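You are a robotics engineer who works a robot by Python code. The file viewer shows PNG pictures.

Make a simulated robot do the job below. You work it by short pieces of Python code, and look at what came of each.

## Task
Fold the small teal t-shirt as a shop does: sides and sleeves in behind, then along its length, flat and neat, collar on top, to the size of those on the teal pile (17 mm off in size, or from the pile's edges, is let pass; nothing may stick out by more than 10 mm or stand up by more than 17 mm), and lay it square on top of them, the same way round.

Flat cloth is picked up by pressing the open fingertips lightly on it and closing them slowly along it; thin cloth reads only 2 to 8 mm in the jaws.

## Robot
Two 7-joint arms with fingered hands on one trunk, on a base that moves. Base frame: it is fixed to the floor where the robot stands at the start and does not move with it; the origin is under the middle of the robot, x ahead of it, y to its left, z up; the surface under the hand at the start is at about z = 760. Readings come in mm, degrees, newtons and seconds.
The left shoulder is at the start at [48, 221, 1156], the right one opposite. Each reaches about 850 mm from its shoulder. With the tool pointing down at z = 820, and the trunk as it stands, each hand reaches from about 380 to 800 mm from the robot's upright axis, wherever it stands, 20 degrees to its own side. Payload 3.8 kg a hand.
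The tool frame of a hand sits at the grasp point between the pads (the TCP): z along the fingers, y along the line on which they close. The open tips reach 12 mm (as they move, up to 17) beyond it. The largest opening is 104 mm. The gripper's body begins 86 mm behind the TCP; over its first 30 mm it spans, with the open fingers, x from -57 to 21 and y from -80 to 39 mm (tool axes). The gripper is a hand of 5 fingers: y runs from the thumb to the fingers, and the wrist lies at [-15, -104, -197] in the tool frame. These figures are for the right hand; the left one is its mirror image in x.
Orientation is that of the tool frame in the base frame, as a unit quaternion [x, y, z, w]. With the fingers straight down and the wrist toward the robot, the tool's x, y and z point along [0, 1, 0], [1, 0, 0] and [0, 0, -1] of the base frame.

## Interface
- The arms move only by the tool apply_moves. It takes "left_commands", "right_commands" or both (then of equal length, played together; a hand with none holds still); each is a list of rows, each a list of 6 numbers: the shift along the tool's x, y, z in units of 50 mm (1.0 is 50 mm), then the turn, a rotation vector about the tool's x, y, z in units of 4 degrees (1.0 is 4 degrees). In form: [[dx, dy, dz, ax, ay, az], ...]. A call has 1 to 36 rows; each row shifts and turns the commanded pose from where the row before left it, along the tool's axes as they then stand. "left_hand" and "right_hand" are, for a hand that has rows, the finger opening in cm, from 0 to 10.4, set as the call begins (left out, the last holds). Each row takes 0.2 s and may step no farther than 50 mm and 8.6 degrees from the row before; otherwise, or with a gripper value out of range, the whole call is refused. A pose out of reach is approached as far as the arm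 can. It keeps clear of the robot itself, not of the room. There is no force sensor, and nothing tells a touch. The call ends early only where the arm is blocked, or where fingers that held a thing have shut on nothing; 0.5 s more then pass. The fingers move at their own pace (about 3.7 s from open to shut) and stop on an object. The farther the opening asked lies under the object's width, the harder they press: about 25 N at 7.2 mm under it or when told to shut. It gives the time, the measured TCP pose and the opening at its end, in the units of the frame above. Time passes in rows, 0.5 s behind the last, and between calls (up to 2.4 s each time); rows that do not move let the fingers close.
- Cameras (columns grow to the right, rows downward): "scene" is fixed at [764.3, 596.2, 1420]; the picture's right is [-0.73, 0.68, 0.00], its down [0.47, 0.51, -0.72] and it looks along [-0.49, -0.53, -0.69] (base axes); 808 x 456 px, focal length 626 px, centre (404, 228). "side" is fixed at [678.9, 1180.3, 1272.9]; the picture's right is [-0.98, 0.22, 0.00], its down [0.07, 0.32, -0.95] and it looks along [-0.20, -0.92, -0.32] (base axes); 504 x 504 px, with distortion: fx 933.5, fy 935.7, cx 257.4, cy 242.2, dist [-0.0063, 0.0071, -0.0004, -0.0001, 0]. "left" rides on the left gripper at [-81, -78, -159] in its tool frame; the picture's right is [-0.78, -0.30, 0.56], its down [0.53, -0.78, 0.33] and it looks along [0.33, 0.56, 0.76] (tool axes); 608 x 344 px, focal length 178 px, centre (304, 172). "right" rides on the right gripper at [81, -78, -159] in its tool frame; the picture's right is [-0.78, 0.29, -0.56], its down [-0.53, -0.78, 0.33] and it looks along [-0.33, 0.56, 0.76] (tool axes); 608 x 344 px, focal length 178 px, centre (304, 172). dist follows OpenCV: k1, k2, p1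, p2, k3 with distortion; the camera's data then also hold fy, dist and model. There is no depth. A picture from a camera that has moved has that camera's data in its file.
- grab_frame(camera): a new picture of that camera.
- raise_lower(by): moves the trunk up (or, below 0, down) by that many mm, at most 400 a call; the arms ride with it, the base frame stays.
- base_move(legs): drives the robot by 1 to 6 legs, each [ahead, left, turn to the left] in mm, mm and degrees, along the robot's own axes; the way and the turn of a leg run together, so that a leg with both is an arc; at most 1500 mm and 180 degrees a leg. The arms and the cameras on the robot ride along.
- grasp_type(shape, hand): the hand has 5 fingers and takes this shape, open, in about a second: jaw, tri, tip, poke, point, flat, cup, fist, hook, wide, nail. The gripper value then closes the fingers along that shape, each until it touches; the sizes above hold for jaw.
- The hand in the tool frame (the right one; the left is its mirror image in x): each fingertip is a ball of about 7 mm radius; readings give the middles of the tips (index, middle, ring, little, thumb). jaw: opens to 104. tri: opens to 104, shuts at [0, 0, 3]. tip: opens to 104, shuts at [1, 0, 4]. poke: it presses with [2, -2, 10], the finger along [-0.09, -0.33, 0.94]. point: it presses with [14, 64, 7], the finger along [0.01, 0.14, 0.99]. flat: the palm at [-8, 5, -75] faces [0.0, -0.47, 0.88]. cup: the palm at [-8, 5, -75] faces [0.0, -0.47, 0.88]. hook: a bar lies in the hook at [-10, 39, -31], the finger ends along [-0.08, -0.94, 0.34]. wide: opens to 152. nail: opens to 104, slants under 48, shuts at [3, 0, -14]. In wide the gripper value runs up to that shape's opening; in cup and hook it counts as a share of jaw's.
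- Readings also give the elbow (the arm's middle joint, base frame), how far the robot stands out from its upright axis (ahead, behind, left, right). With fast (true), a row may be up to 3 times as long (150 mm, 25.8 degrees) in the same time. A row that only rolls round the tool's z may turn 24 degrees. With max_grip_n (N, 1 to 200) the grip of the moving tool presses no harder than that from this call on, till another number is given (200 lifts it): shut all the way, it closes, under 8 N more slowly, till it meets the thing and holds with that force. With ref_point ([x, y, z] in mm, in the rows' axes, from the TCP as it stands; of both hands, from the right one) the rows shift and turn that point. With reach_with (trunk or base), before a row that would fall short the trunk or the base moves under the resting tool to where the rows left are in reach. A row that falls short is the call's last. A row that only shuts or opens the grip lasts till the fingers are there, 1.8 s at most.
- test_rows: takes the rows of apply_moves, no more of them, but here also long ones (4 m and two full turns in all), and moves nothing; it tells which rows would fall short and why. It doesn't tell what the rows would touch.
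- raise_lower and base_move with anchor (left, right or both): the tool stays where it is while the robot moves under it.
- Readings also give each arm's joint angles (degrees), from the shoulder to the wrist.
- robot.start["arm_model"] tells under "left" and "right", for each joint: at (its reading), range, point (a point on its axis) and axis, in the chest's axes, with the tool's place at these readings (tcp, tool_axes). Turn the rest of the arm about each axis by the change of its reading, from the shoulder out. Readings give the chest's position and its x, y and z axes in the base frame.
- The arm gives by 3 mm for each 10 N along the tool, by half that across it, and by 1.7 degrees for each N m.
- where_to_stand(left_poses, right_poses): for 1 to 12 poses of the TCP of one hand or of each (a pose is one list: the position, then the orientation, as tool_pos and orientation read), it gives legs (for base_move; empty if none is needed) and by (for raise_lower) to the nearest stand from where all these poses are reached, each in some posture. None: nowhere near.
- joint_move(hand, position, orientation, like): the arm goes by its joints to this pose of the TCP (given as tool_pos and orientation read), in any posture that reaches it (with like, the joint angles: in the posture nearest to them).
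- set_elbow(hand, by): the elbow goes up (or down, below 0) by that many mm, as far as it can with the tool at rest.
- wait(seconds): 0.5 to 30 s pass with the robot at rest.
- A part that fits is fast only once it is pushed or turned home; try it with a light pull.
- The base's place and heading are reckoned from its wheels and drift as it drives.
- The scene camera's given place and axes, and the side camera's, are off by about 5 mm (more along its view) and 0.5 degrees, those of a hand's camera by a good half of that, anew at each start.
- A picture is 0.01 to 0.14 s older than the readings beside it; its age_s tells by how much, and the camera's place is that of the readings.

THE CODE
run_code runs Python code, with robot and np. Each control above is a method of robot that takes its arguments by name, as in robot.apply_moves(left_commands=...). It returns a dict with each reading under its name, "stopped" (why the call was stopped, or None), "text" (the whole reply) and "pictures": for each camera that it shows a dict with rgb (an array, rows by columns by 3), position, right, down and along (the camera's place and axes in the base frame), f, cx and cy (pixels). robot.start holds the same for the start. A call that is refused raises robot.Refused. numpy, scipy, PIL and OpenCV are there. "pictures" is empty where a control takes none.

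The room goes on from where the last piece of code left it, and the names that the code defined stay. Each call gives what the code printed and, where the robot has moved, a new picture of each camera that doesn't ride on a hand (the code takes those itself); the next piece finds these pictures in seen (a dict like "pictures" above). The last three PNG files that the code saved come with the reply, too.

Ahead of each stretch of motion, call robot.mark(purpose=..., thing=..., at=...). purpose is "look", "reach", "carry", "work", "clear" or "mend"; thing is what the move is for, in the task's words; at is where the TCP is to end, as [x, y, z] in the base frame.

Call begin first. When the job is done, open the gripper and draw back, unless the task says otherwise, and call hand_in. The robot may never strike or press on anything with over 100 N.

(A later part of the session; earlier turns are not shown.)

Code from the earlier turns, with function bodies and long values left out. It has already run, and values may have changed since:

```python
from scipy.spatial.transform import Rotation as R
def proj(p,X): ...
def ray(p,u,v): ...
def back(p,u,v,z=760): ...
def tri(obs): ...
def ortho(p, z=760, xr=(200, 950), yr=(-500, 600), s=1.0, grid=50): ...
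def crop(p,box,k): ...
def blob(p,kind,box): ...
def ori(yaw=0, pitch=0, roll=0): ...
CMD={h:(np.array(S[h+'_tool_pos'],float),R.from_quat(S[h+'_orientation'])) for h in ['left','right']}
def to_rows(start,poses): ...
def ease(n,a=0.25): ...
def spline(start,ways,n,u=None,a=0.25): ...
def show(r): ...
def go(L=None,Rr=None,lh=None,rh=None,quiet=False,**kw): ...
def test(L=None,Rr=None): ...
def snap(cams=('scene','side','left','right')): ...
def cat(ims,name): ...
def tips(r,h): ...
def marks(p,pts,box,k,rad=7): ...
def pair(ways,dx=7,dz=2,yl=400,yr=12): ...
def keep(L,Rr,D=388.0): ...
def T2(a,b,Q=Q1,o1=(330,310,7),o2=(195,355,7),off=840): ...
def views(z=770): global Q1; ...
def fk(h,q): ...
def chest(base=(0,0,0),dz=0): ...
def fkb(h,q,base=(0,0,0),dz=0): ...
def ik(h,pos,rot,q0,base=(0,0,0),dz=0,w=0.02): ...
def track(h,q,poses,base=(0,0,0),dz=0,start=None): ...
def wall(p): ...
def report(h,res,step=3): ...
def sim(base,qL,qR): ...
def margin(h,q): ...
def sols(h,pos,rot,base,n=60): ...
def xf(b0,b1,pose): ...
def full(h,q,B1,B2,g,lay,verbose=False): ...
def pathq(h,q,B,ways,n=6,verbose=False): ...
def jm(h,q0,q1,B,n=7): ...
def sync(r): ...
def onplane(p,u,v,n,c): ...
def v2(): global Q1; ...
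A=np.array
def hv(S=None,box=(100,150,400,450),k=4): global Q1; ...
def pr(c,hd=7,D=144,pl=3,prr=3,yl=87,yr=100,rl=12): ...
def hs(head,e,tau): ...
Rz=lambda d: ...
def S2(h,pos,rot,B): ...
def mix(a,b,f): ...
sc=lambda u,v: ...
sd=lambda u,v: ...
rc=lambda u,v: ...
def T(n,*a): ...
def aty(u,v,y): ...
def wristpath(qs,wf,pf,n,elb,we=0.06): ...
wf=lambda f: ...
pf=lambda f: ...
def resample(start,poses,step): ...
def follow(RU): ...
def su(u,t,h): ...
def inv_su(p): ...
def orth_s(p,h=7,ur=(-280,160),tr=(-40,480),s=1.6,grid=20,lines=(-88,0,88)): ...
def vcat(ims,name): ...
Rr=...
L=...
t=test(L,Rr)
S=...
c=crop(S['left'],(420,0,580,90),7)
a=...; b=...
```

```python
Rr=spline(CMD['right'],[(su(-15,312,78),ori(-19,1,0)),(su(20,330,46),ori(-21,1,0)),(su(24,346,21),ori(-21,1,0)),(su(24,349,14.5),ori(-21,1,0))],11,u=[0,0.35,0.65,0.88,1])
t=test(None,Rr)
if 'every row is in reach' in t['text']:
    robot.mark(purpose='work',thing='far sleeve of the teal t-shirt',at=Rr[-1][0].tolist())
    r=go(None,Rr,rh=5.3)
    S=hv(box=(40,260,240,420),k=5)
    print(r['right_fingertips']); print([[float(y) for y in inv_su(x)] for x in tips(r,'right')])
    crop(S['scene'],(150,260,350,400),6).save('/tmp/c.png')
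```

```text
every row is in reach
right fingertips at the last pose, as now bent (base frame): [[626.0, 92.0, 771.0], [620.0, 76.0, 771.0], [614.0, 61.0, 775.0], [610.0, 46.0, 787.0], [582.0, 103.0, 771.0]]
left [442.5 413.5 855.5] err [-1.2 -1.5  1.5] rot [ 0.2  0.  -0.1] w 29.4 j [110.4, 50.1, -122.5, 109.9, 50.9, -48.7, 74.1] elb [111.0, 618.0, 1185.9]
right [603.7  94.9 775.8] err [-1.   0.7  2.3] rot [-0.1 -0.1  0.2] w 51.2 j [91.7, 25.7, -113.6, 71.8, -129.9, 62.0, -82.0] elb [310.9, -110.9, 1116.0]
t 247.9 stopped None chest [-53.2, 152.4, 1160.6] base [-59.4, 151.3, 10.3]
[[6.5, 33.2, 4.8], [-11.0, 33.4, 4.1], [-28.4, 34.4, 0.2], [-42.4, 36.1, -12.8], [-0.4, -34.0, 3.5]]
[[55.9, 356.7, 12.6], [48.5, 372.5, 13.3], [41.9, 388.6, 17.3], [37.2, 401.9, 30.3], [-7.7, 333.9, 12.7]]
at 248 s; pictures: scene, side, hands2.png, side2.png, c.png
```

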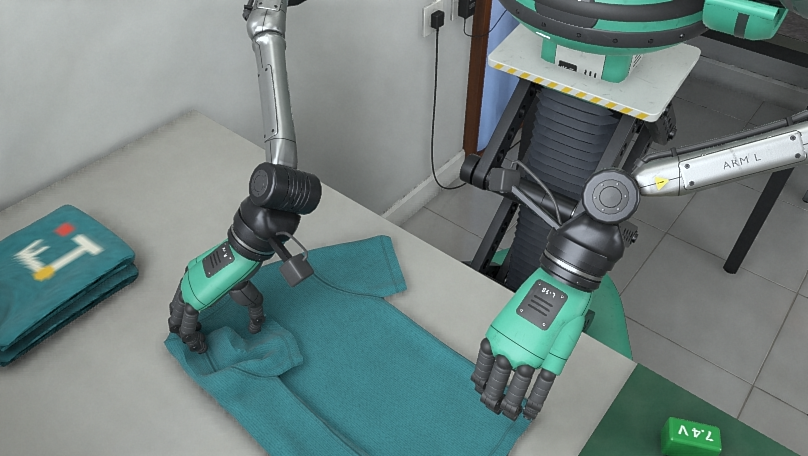

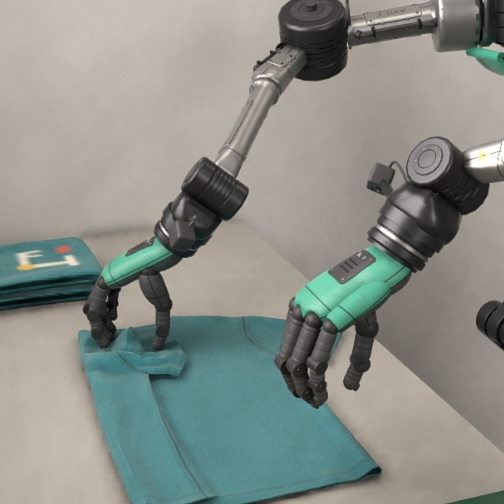

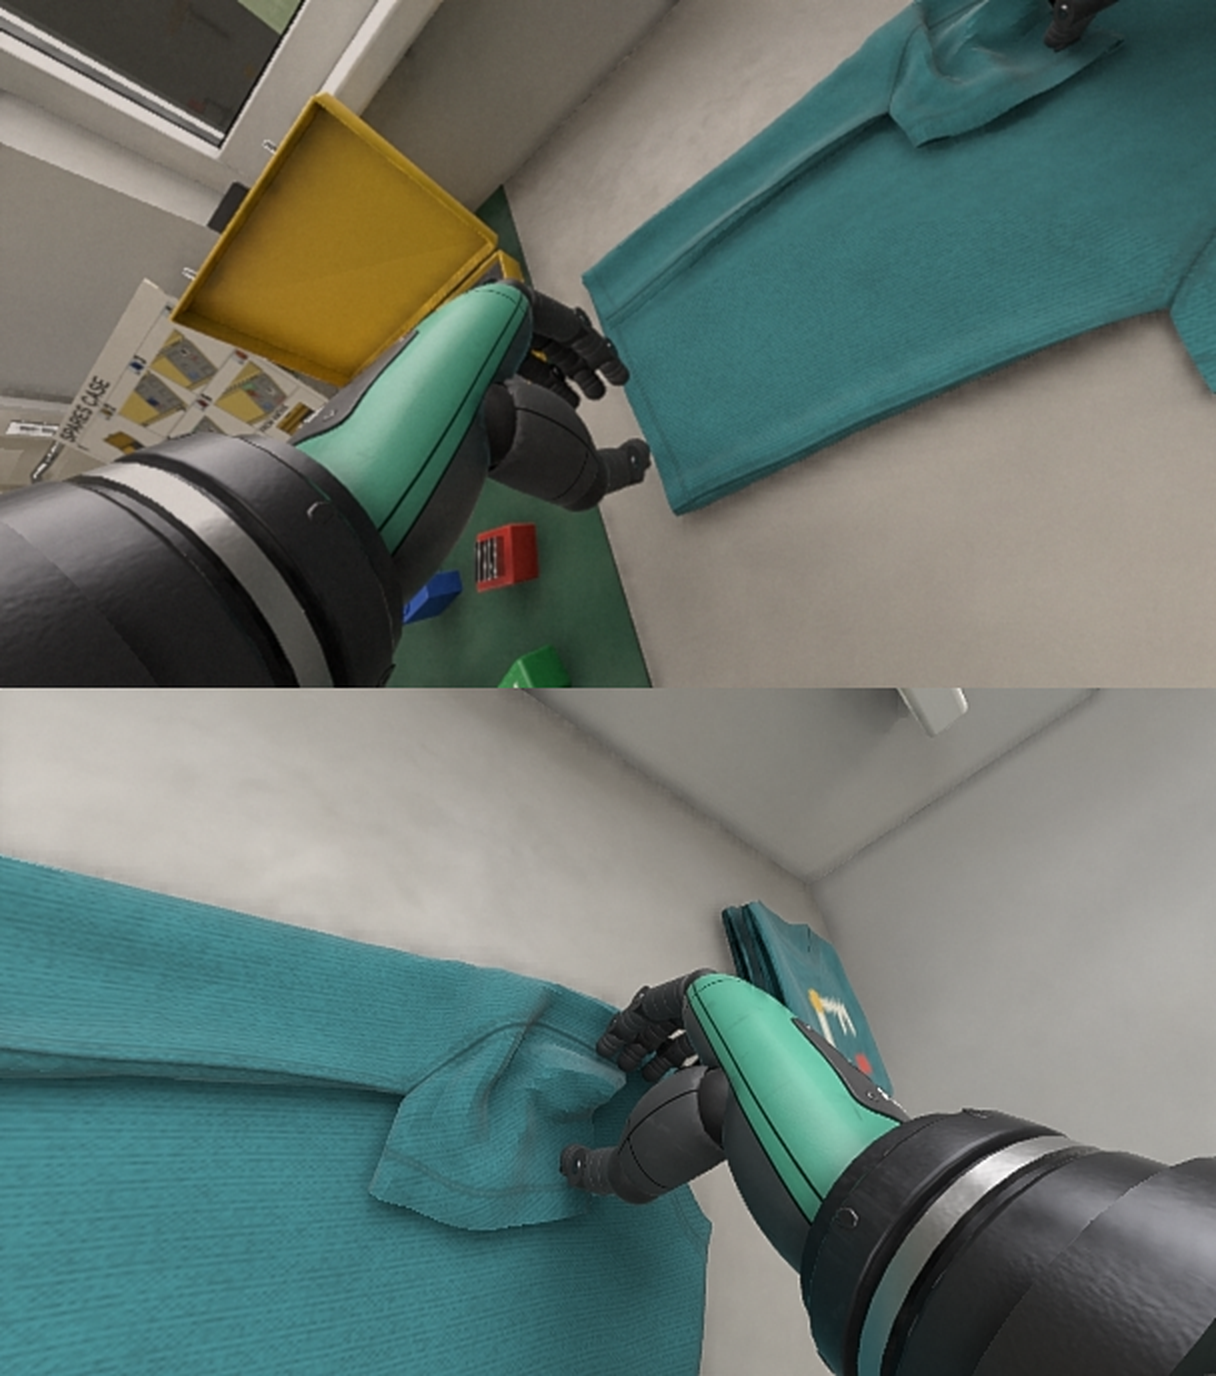

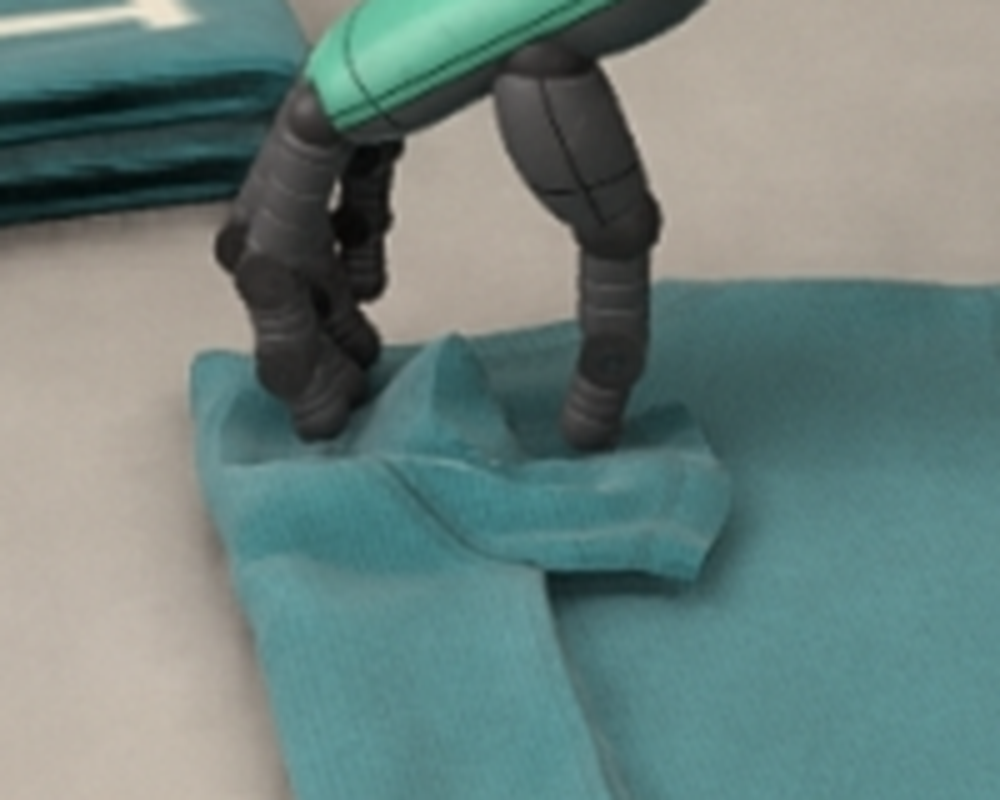

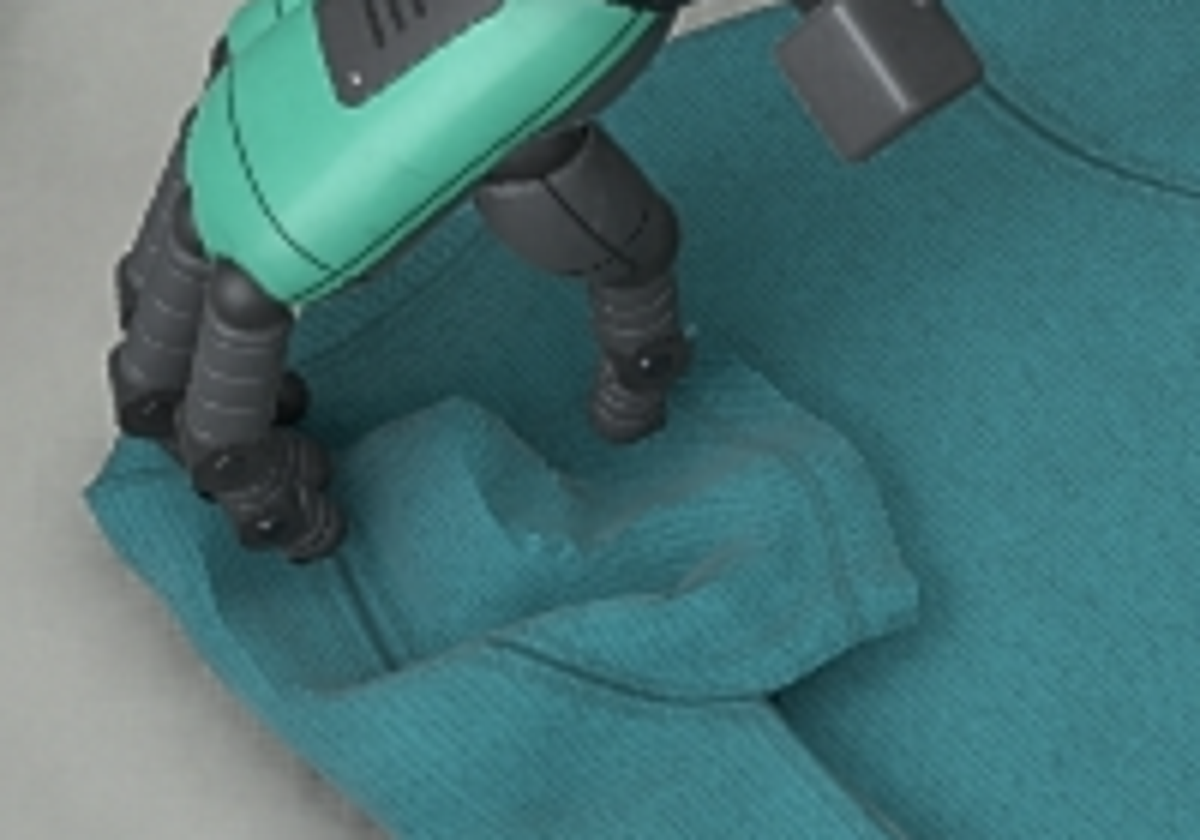

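```python
p0,R0_=CMD['right']; d=-R0_.apply([0,1,0]); d[2]=0; d/=np.linalg.norm(d)
Rr=[(p0+d*22*min(1,(i+1)/8)+A([0,0,-1.3])*min(1,(i+1)/8),R0_) for i in range(8)]
robot.mark(purpose='work',thing='far sleeve of the teal t-shirt',at=Rr[-1][0].tolist())
r=go(None,Rr,rh=9.6)
S=hv(box=(40,260,240,420),k=5)
print(r['right_fingertips']); print([[float(y) for y in inv_su(x)] for x in tips(r,'right')])
crop(S['scene'],(150,260,350,400),6).save('/tmp/c.png')
```

```text
left [442.4 413.4 855.4] err [-1.3 -1.6  1.4] rot [ 0.2  0.  -0.1] w 29.4 j [110.4, 50.1, -122.5, 109.8, 50.9, -48.7, 74.1] elb [111.0, 618.0, 1185.9]
right [583.5 102.7 775.3] err [-0.7  0.6  3.1] rot [0.  0.  0.2] w 92.1 j [92.2, 26.8, -113.9, 77.1, -131.3, 64.5, -78.5] elb [309.9, -116.1, 1118.1]
t 250.1 stopped None chest [-53.2, 152.3, 1160.6] base [-59.4, 151.3, 10.3]
[[5.6, 48.7, 3.9], [-11.9, 52.8, 3.6], [-27.8, 47.8, 0.1], [-42.6, 44.2, -13.5], [-0.3, -51.7, 4.2]]
[[50.0, 354.7, 13.2], [46.1, 372.3, 13.6], [34.7, 384.4, 17.0], [24.9, 396.1, 30.5], [-43.2, 316.8, 11.2]]
at 250 s; pictures: scene, side, hands2.png, side2.png, c.png
```

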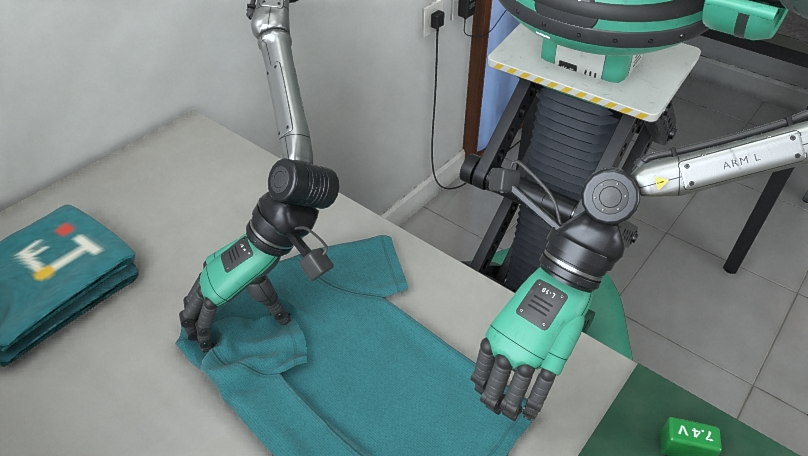

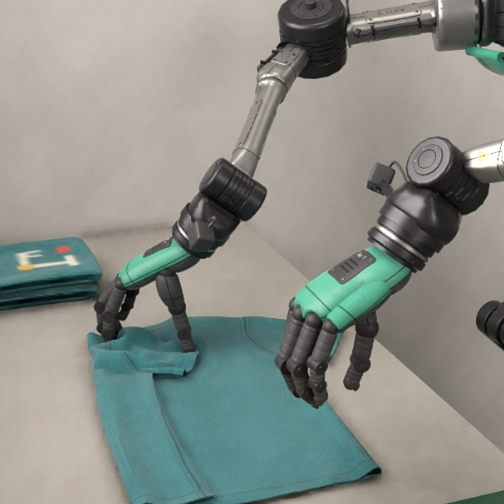

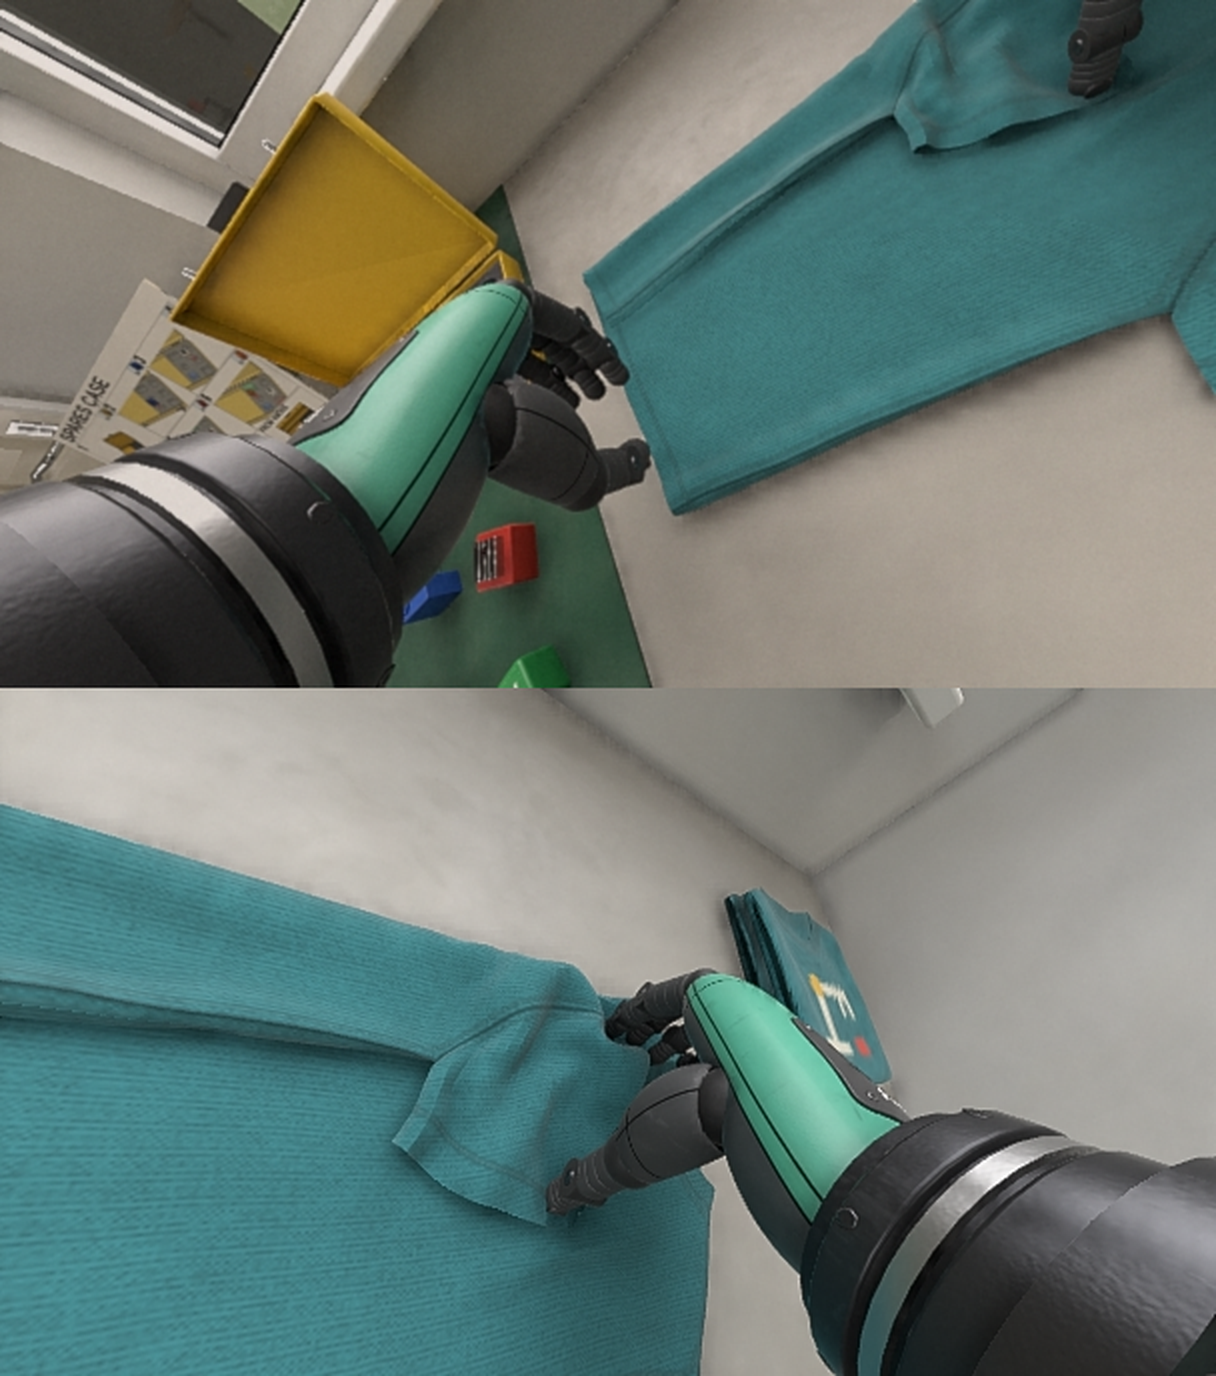

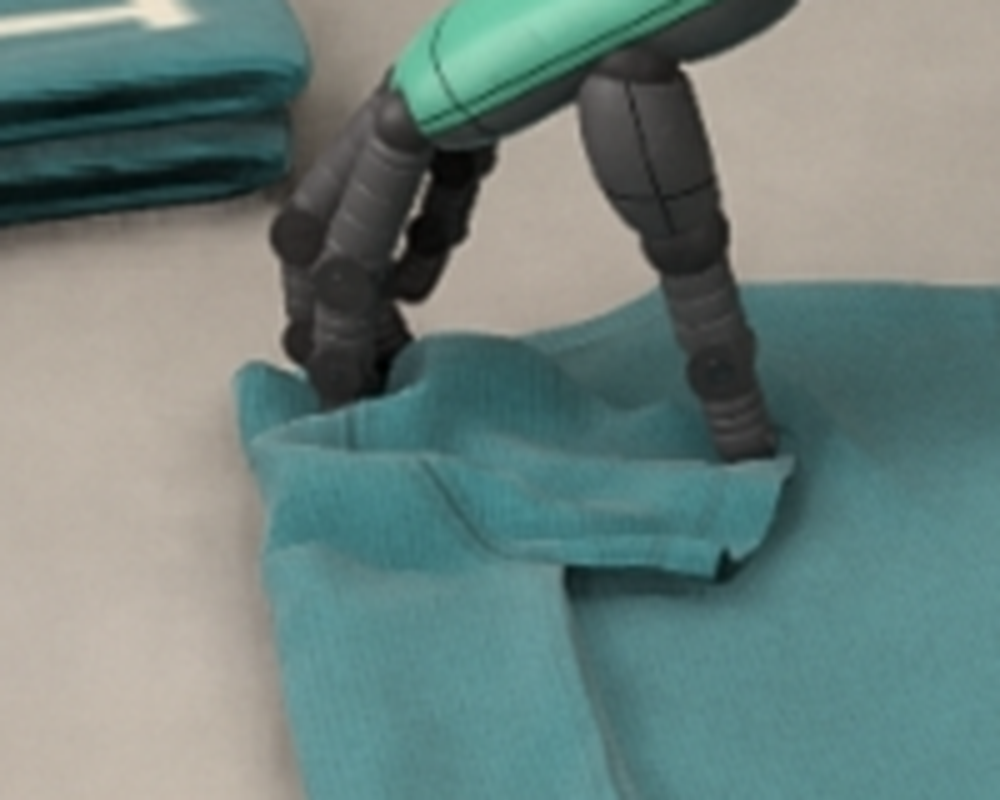

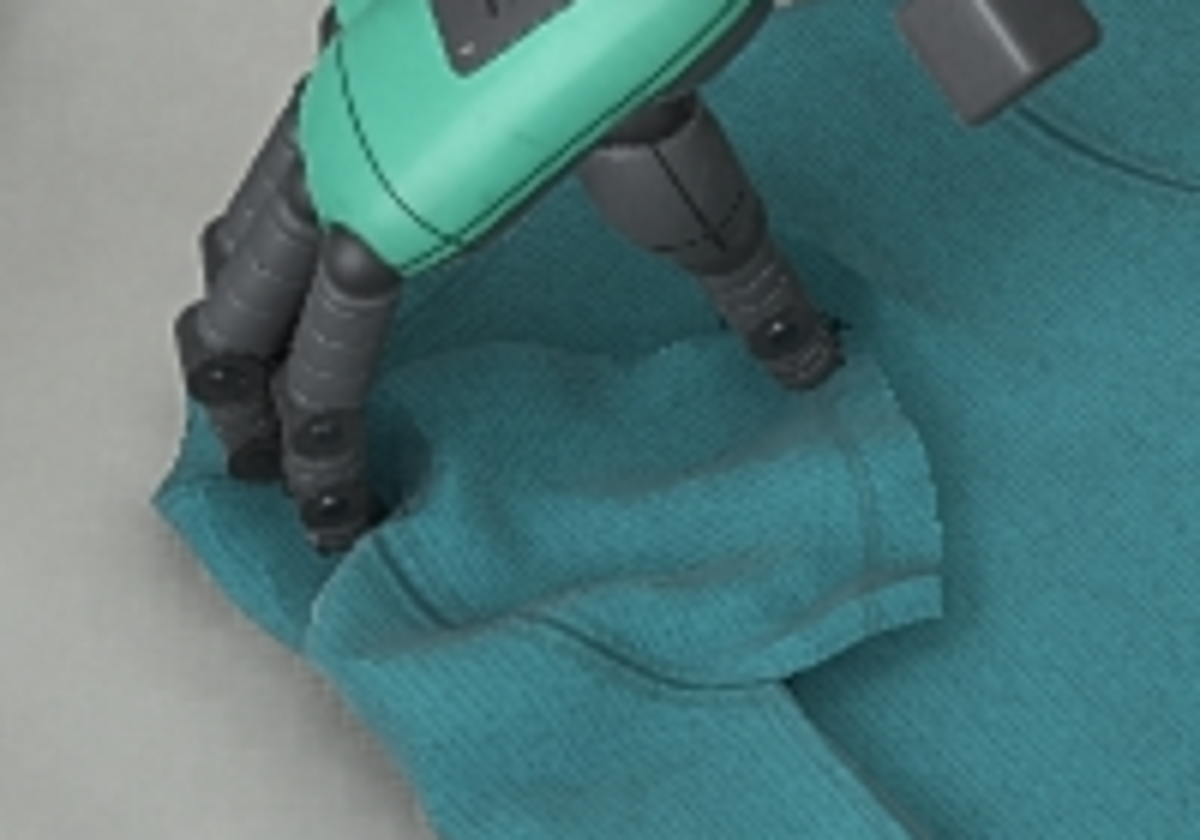

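```python
Rr=spline(CMD['right'],[(su(4,340,42),ori(-21,1,0)),(su(-30,330,85),ori(-17,0,0)),(su(-110,310,100),ori(-12,0,0))],10)
t=test(None,Rr)
if 'every row is in reach' in t['text']:
    robot.mark(purpose='clear',thing='far sleeve of the teal t-shirt',at=Rr[-1][0].tolist())
    r=go(None,Rr,rh=5.3)
    S=hv(box=(40,260,240,420),k=5)
    orth_s(S['scene'],10,ur=(-280,110),tr=(160,450),s=3.3,grid=10).save('/tmp/o1.png')
```

```text
every row is in reach
right fingertips at the last pose, as now bent (base frame): [[515.0, 118.0, 856.0], [515.0, 101.0, 856.0], [506.0, 86.0, 860.0], [501.0, 72.0, 873.0], [415.0, 134.0, 856.0]]
left [442.3 413.4 855.4] err [-1.4 -1.6  1.4] rot [ 0.2  0.  -0.1] w 29.4 j [110.4, 50.1, -122.5, 109.9, 51.0, -48.7, 74.1] elb [111.0, 618.0, 1185.9]
right [568.  105.3 830.4] err [100.1 -16.7 -28.6] rot [ 0.  -0.7 -7. ] w 52.9 j [99.1, 31.3, -113.4, 87.1, -128.1, 68.8, -80.0] elb [306.9, -138.0, 1150.9]
t 251.3 stopped stopped in row 4 (right hand): the held thing left the tool; the commanded pose is now the measured one chest [-53.2, 152.3, 1160.3] base [-59.4, 151.3, 10.3]
t: 251.3
left_tool_pos: [442.3, 413.4, 855.4]
left_orientation: [0.676, 0.737, 0.001, -0.001]
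left_gripper_width: 29.4
left_shape: jaw
left_fingertips: [[-5.5, 21.5, 3.5], [10.9, 21.3, 3.8], [27.4, 23.0, -0.8], [42.3, 23.6, -11.8], [-0.1, -22.8, 3.3]]
left_joint angles: [110.4, 50.1, -122.5, 109.9, 51.0, -48.7, 74.1]
left_elbow: [111.0, 618.0, 1185.9]
right_tool_pos: [568.0, 105.3, 830.4]
right_orientation: [0.814, 0.581, 0.005, 0.004]
right_gripper_width: 52.9
right_shape: jaw
right_fingertips: [[6.1, 32.8, 4.2], [-10.6, 34.0, 3.7], [-28.0, 34.9, 0.2], [-41.6, 34.0, -10.2], [0.4, -34.1, 3.0]]
right_joint angles: [99.1, 31.3, -113.4, 87.1, -128.1, 68.8, -80.0]
right_elbow: [306.9, -138.0, 1150.9]
right joints allow a turn about the tool's z of: [80.0, -60.0]
trunk travel left (down, up): [-233.0, 224.0]
robot x, y, heading: [-59.4, 151.3, 10.3]
stands out: [670.0, 340.0, 510.0, 430.0]
chest position: [-53.2, 152.3, 1160.3]
chest axes: [[0.9755, 0.1758, -0.1319], [-0.1774, 0.9841, 0.0], [0.1298, 0.0234, 0.9913]]
stopped in row 4 (right hand): the held thing left the tool; the commanded pose is now the measured one
at 251 s; pictures: scene, side, hands2.png, side2.png, o1.png
```

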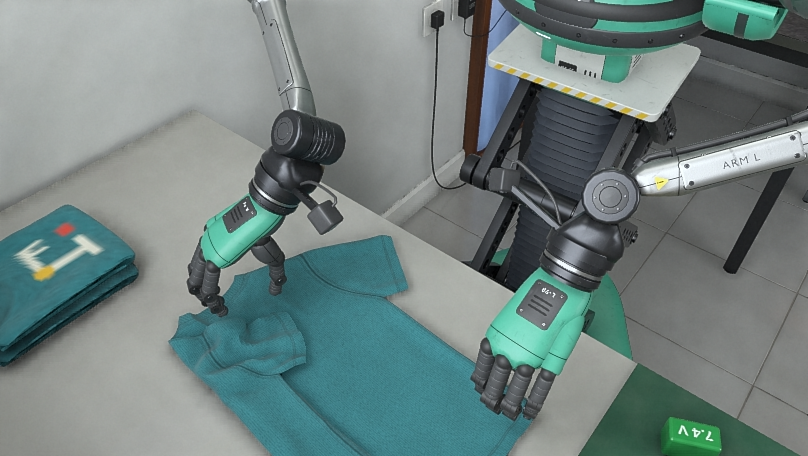

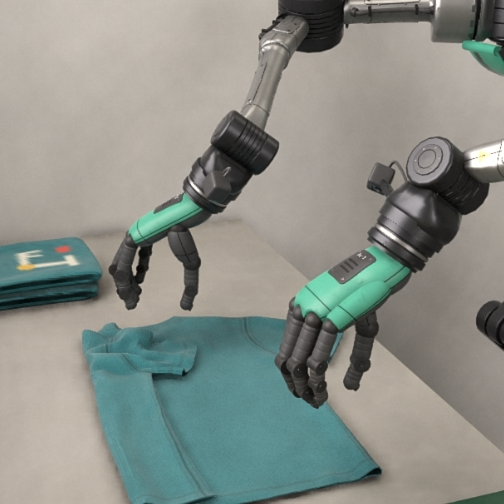

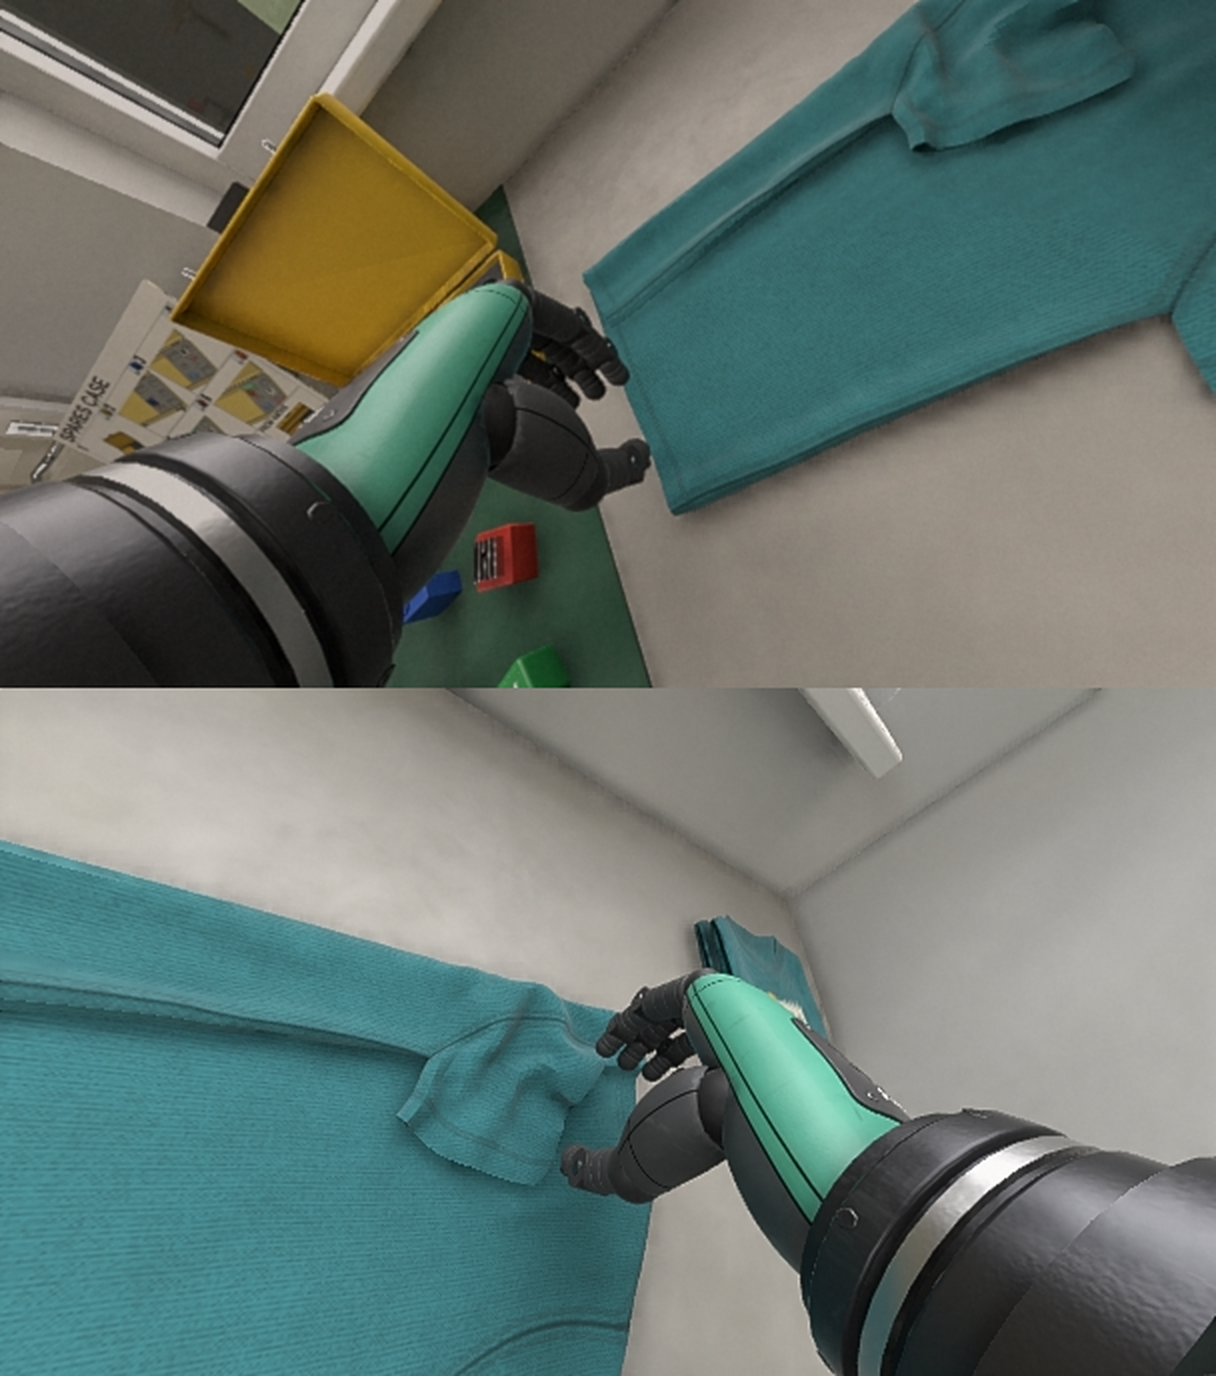

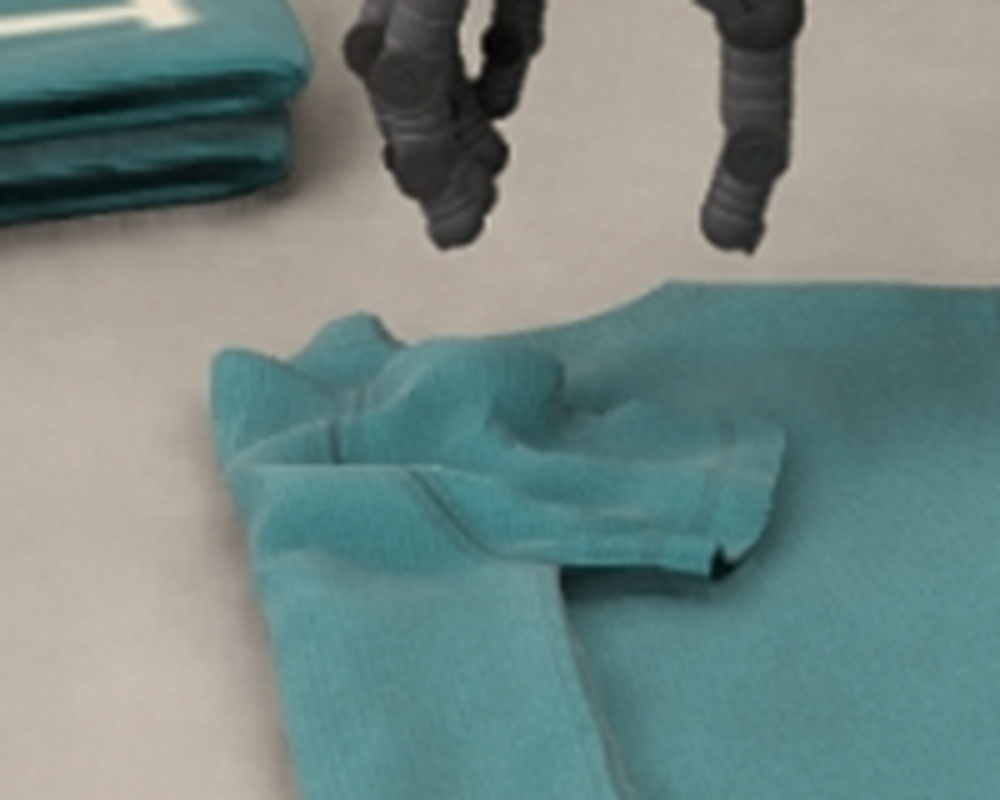

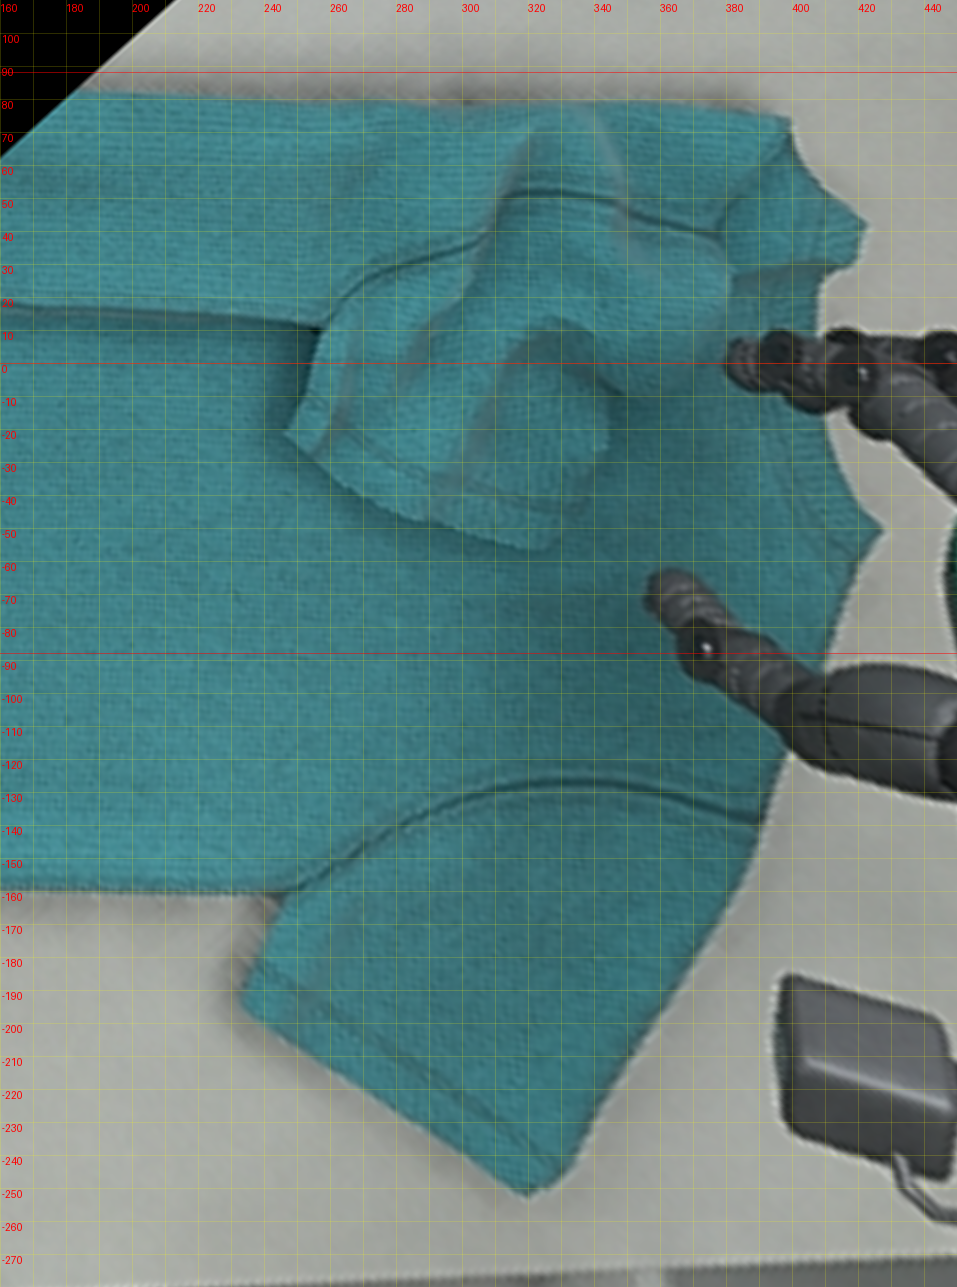

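```python
CMD['right']=(A(r['right_tool_pos']),R.from_quat(r['right_orientation']))
o=ori(-21,0,0)
Rr=spline(CMD['right'],[(su(40,358,66),o),(su(58,370,42),o),(su(59,373,15),o)],10)
Rr2=spline(Rr[-1],[(su(66,394,14),o)],5)
t=test(None,Rr+Rr2)
if 'every row is in reach' in t['text']:
    robot.mark(purpose='work',thing='far shoulder of the teal t-shirt',at=Rr2[-1][0].tolist())
    r=go(None,Rr+Rr2,rh=0.4)
    S=hv(box=(40,260,240,420),k=5)
    orth_s(S['scene'],10,ur=(-280,110),tr=(160,450),s=3.3,grid=10).save('/tmp/o1.png')
```

```text
every row is in reach
right fingertips at the last pose, as now bent (base frame): [[683.0, 46.0, 769.0], [678.0, 30.0, 769.0], [672.0, 14.0, 773.0], [667.0, 1.0, 783.0], [618.0, 65.0, 770.0]]
left [442.1 413.6 855.5] err [-1.6 -1.4  1.5] rot [ 0.2  0.  -0.1] w 29.4 j [110.4, 50.1, -122.5, 109.9, 50.9, -48.7, 74.1] elb [111.0, 618.0, 1185.9]
right [650.5  54.1 775. ] err [0.2 1.3 2. ] rot [ 0.  -0.3 -0.1] w 6.7 j [90.2, 24.9, -112.5, 58.7, -124.0, 54.9, -93.4] elb [311.1, -107.1, 1108.8]
t 254.8 stopped None chest [-53.5, 152.5, 1160.3] base [-59.4, 151.4, 10.3]
at 255 s; pictures: scene, side, hands2.png, side2.png, o1.png
```

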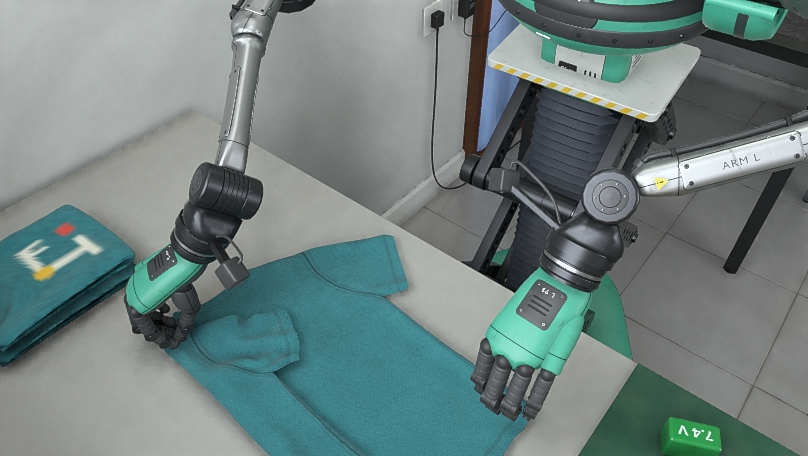

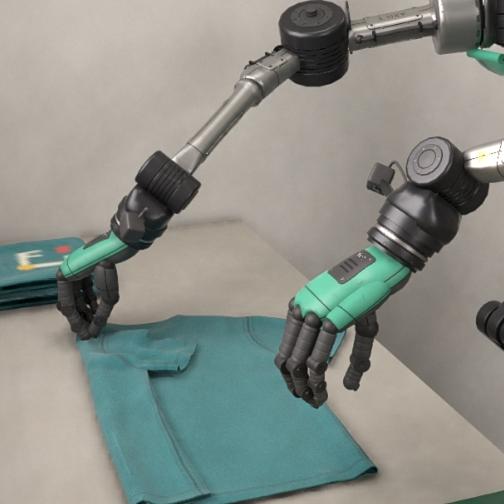

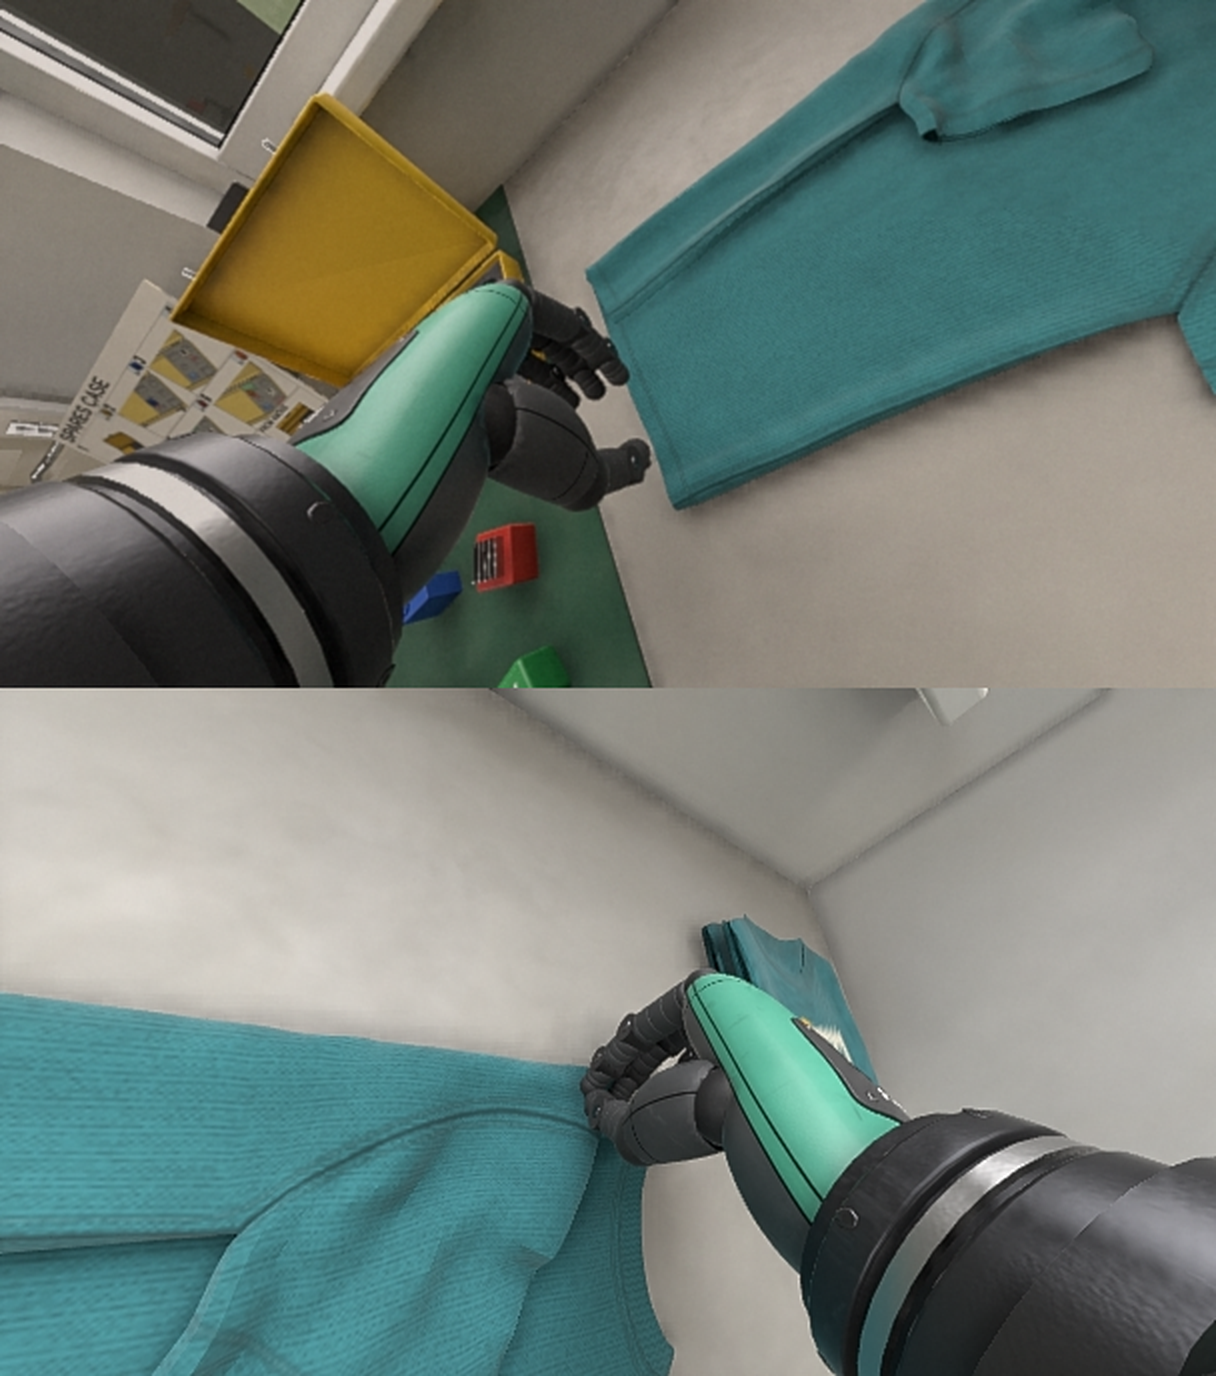

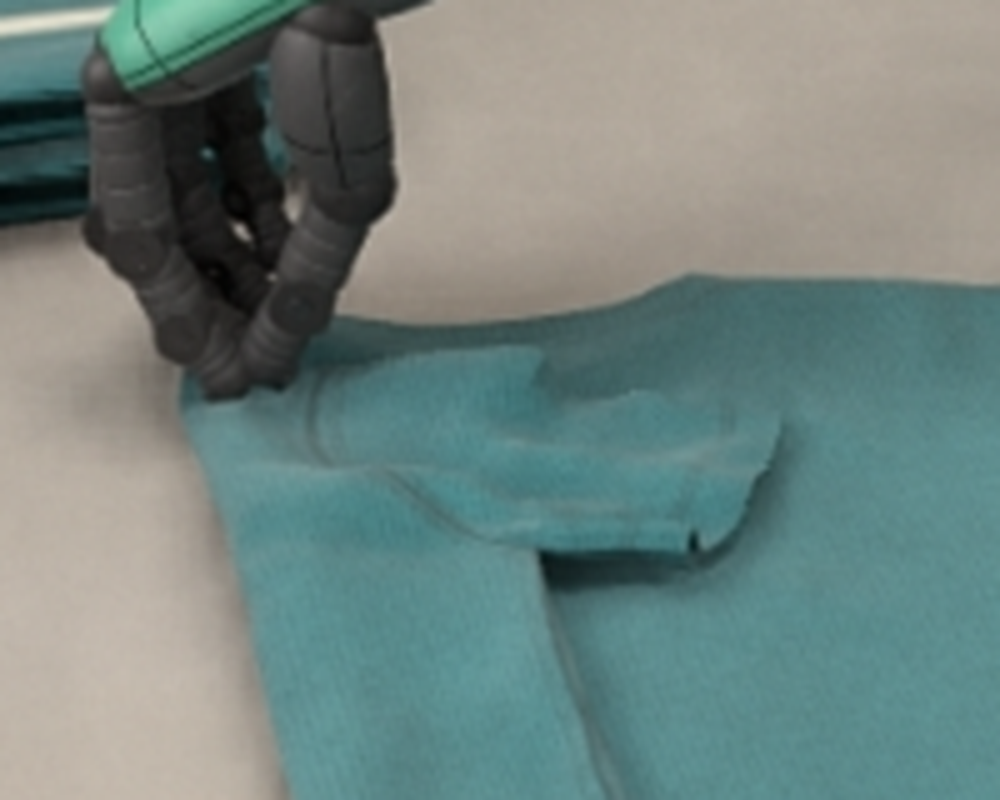

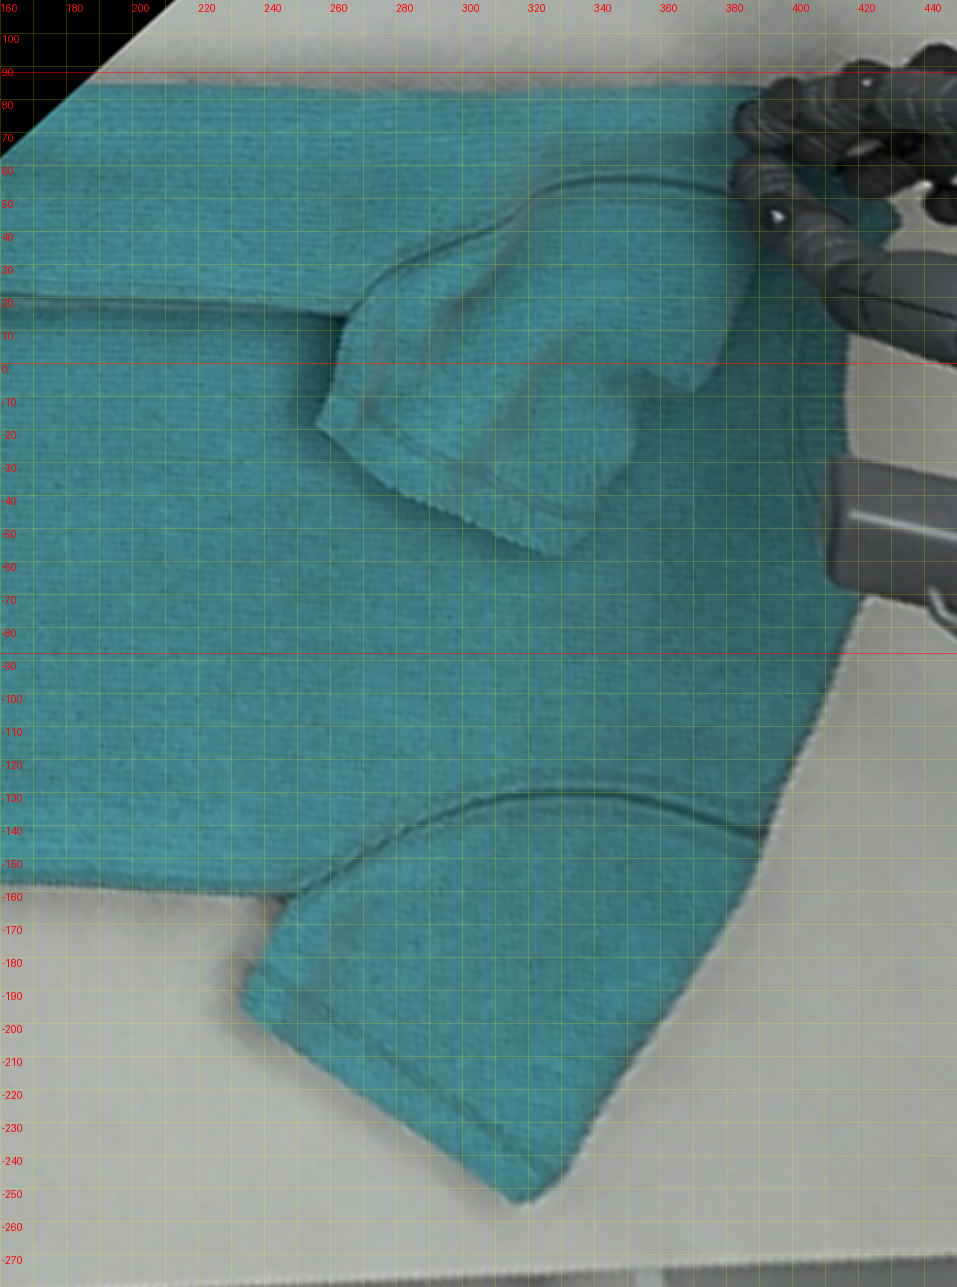

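```python
Rr=spline(CMD['right'],[(su(64,393,45),ori(-21,0,0)),(su(-20,365,85),ori(-14,0,0)),(su(-150,332,90),ori(-3,0,0)),(su(-220,318,62),ori(2,0,0))],16)
L=spline(CMD['left'],[(su(-130,22,60),ori(6,0,0))],16)
t=test(L,Rr)
if 'every row is in reach' in t['text']:
    robot.mark(purpose='reach',thing='near sleeve and hem corner of the teal t-shirt',at=Rr[-1][0].tolist())
    r=go(L,Rr,lh=2.5,rh=2.9)
    S=hv(box=(20,220,440,504),k=3)
    vcat([orth_s(S['scene'],5,ur=(-280,120),s=1.9),orth_s(S['left'],5,ur=(-280,120),s=1.9)],'/tmp/o2.png')
```

```text
every row is in reach
left fingertips at the last pose, as now bent (base frame): [[445.0, 402.0, 816.0], [444.0, 419.0, 816.0], [443.0, 436.0, 820.0], [442.0, 451.0, 832.0], [400.0, 404.0, 817.0]]
right fingertips at the last pose, as now bent (base frame): [[364.0, 111.0, 818.0], [366.0, 94.0, 818.0], [364.0, 77.0, 821.0], [366.0, 63.0, 833.0], [356.0, 104.0, 821.0]]
left [423.1 405.9 820.2] err [-1.2 -1.4  1.2] rot [ 0.2  0.  -0.1] w 25.2 j [105.3, 50.3, -122.7, 111.9, 42.6, -49.7, 81.1] elb [112.1, 619.0, 1167.0]
right [359.1 104.2 821. ] err [ 0.1 -0.7  0. ] rot [-0.1 -0.2 -0.2] w 28.8 j [100.4, 47.4, -121.1, 132.9, -147.3, 76.7, -70.7] elb [272.9, -213.9, 1151.0]
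t 259.0 stopped None chest [-53.1, 152.2, 1160.7] base [-59.4, 151.3, 10.3]
at 259 s; pictures: scene, side, hands2.png, side2.png, o2.png
```

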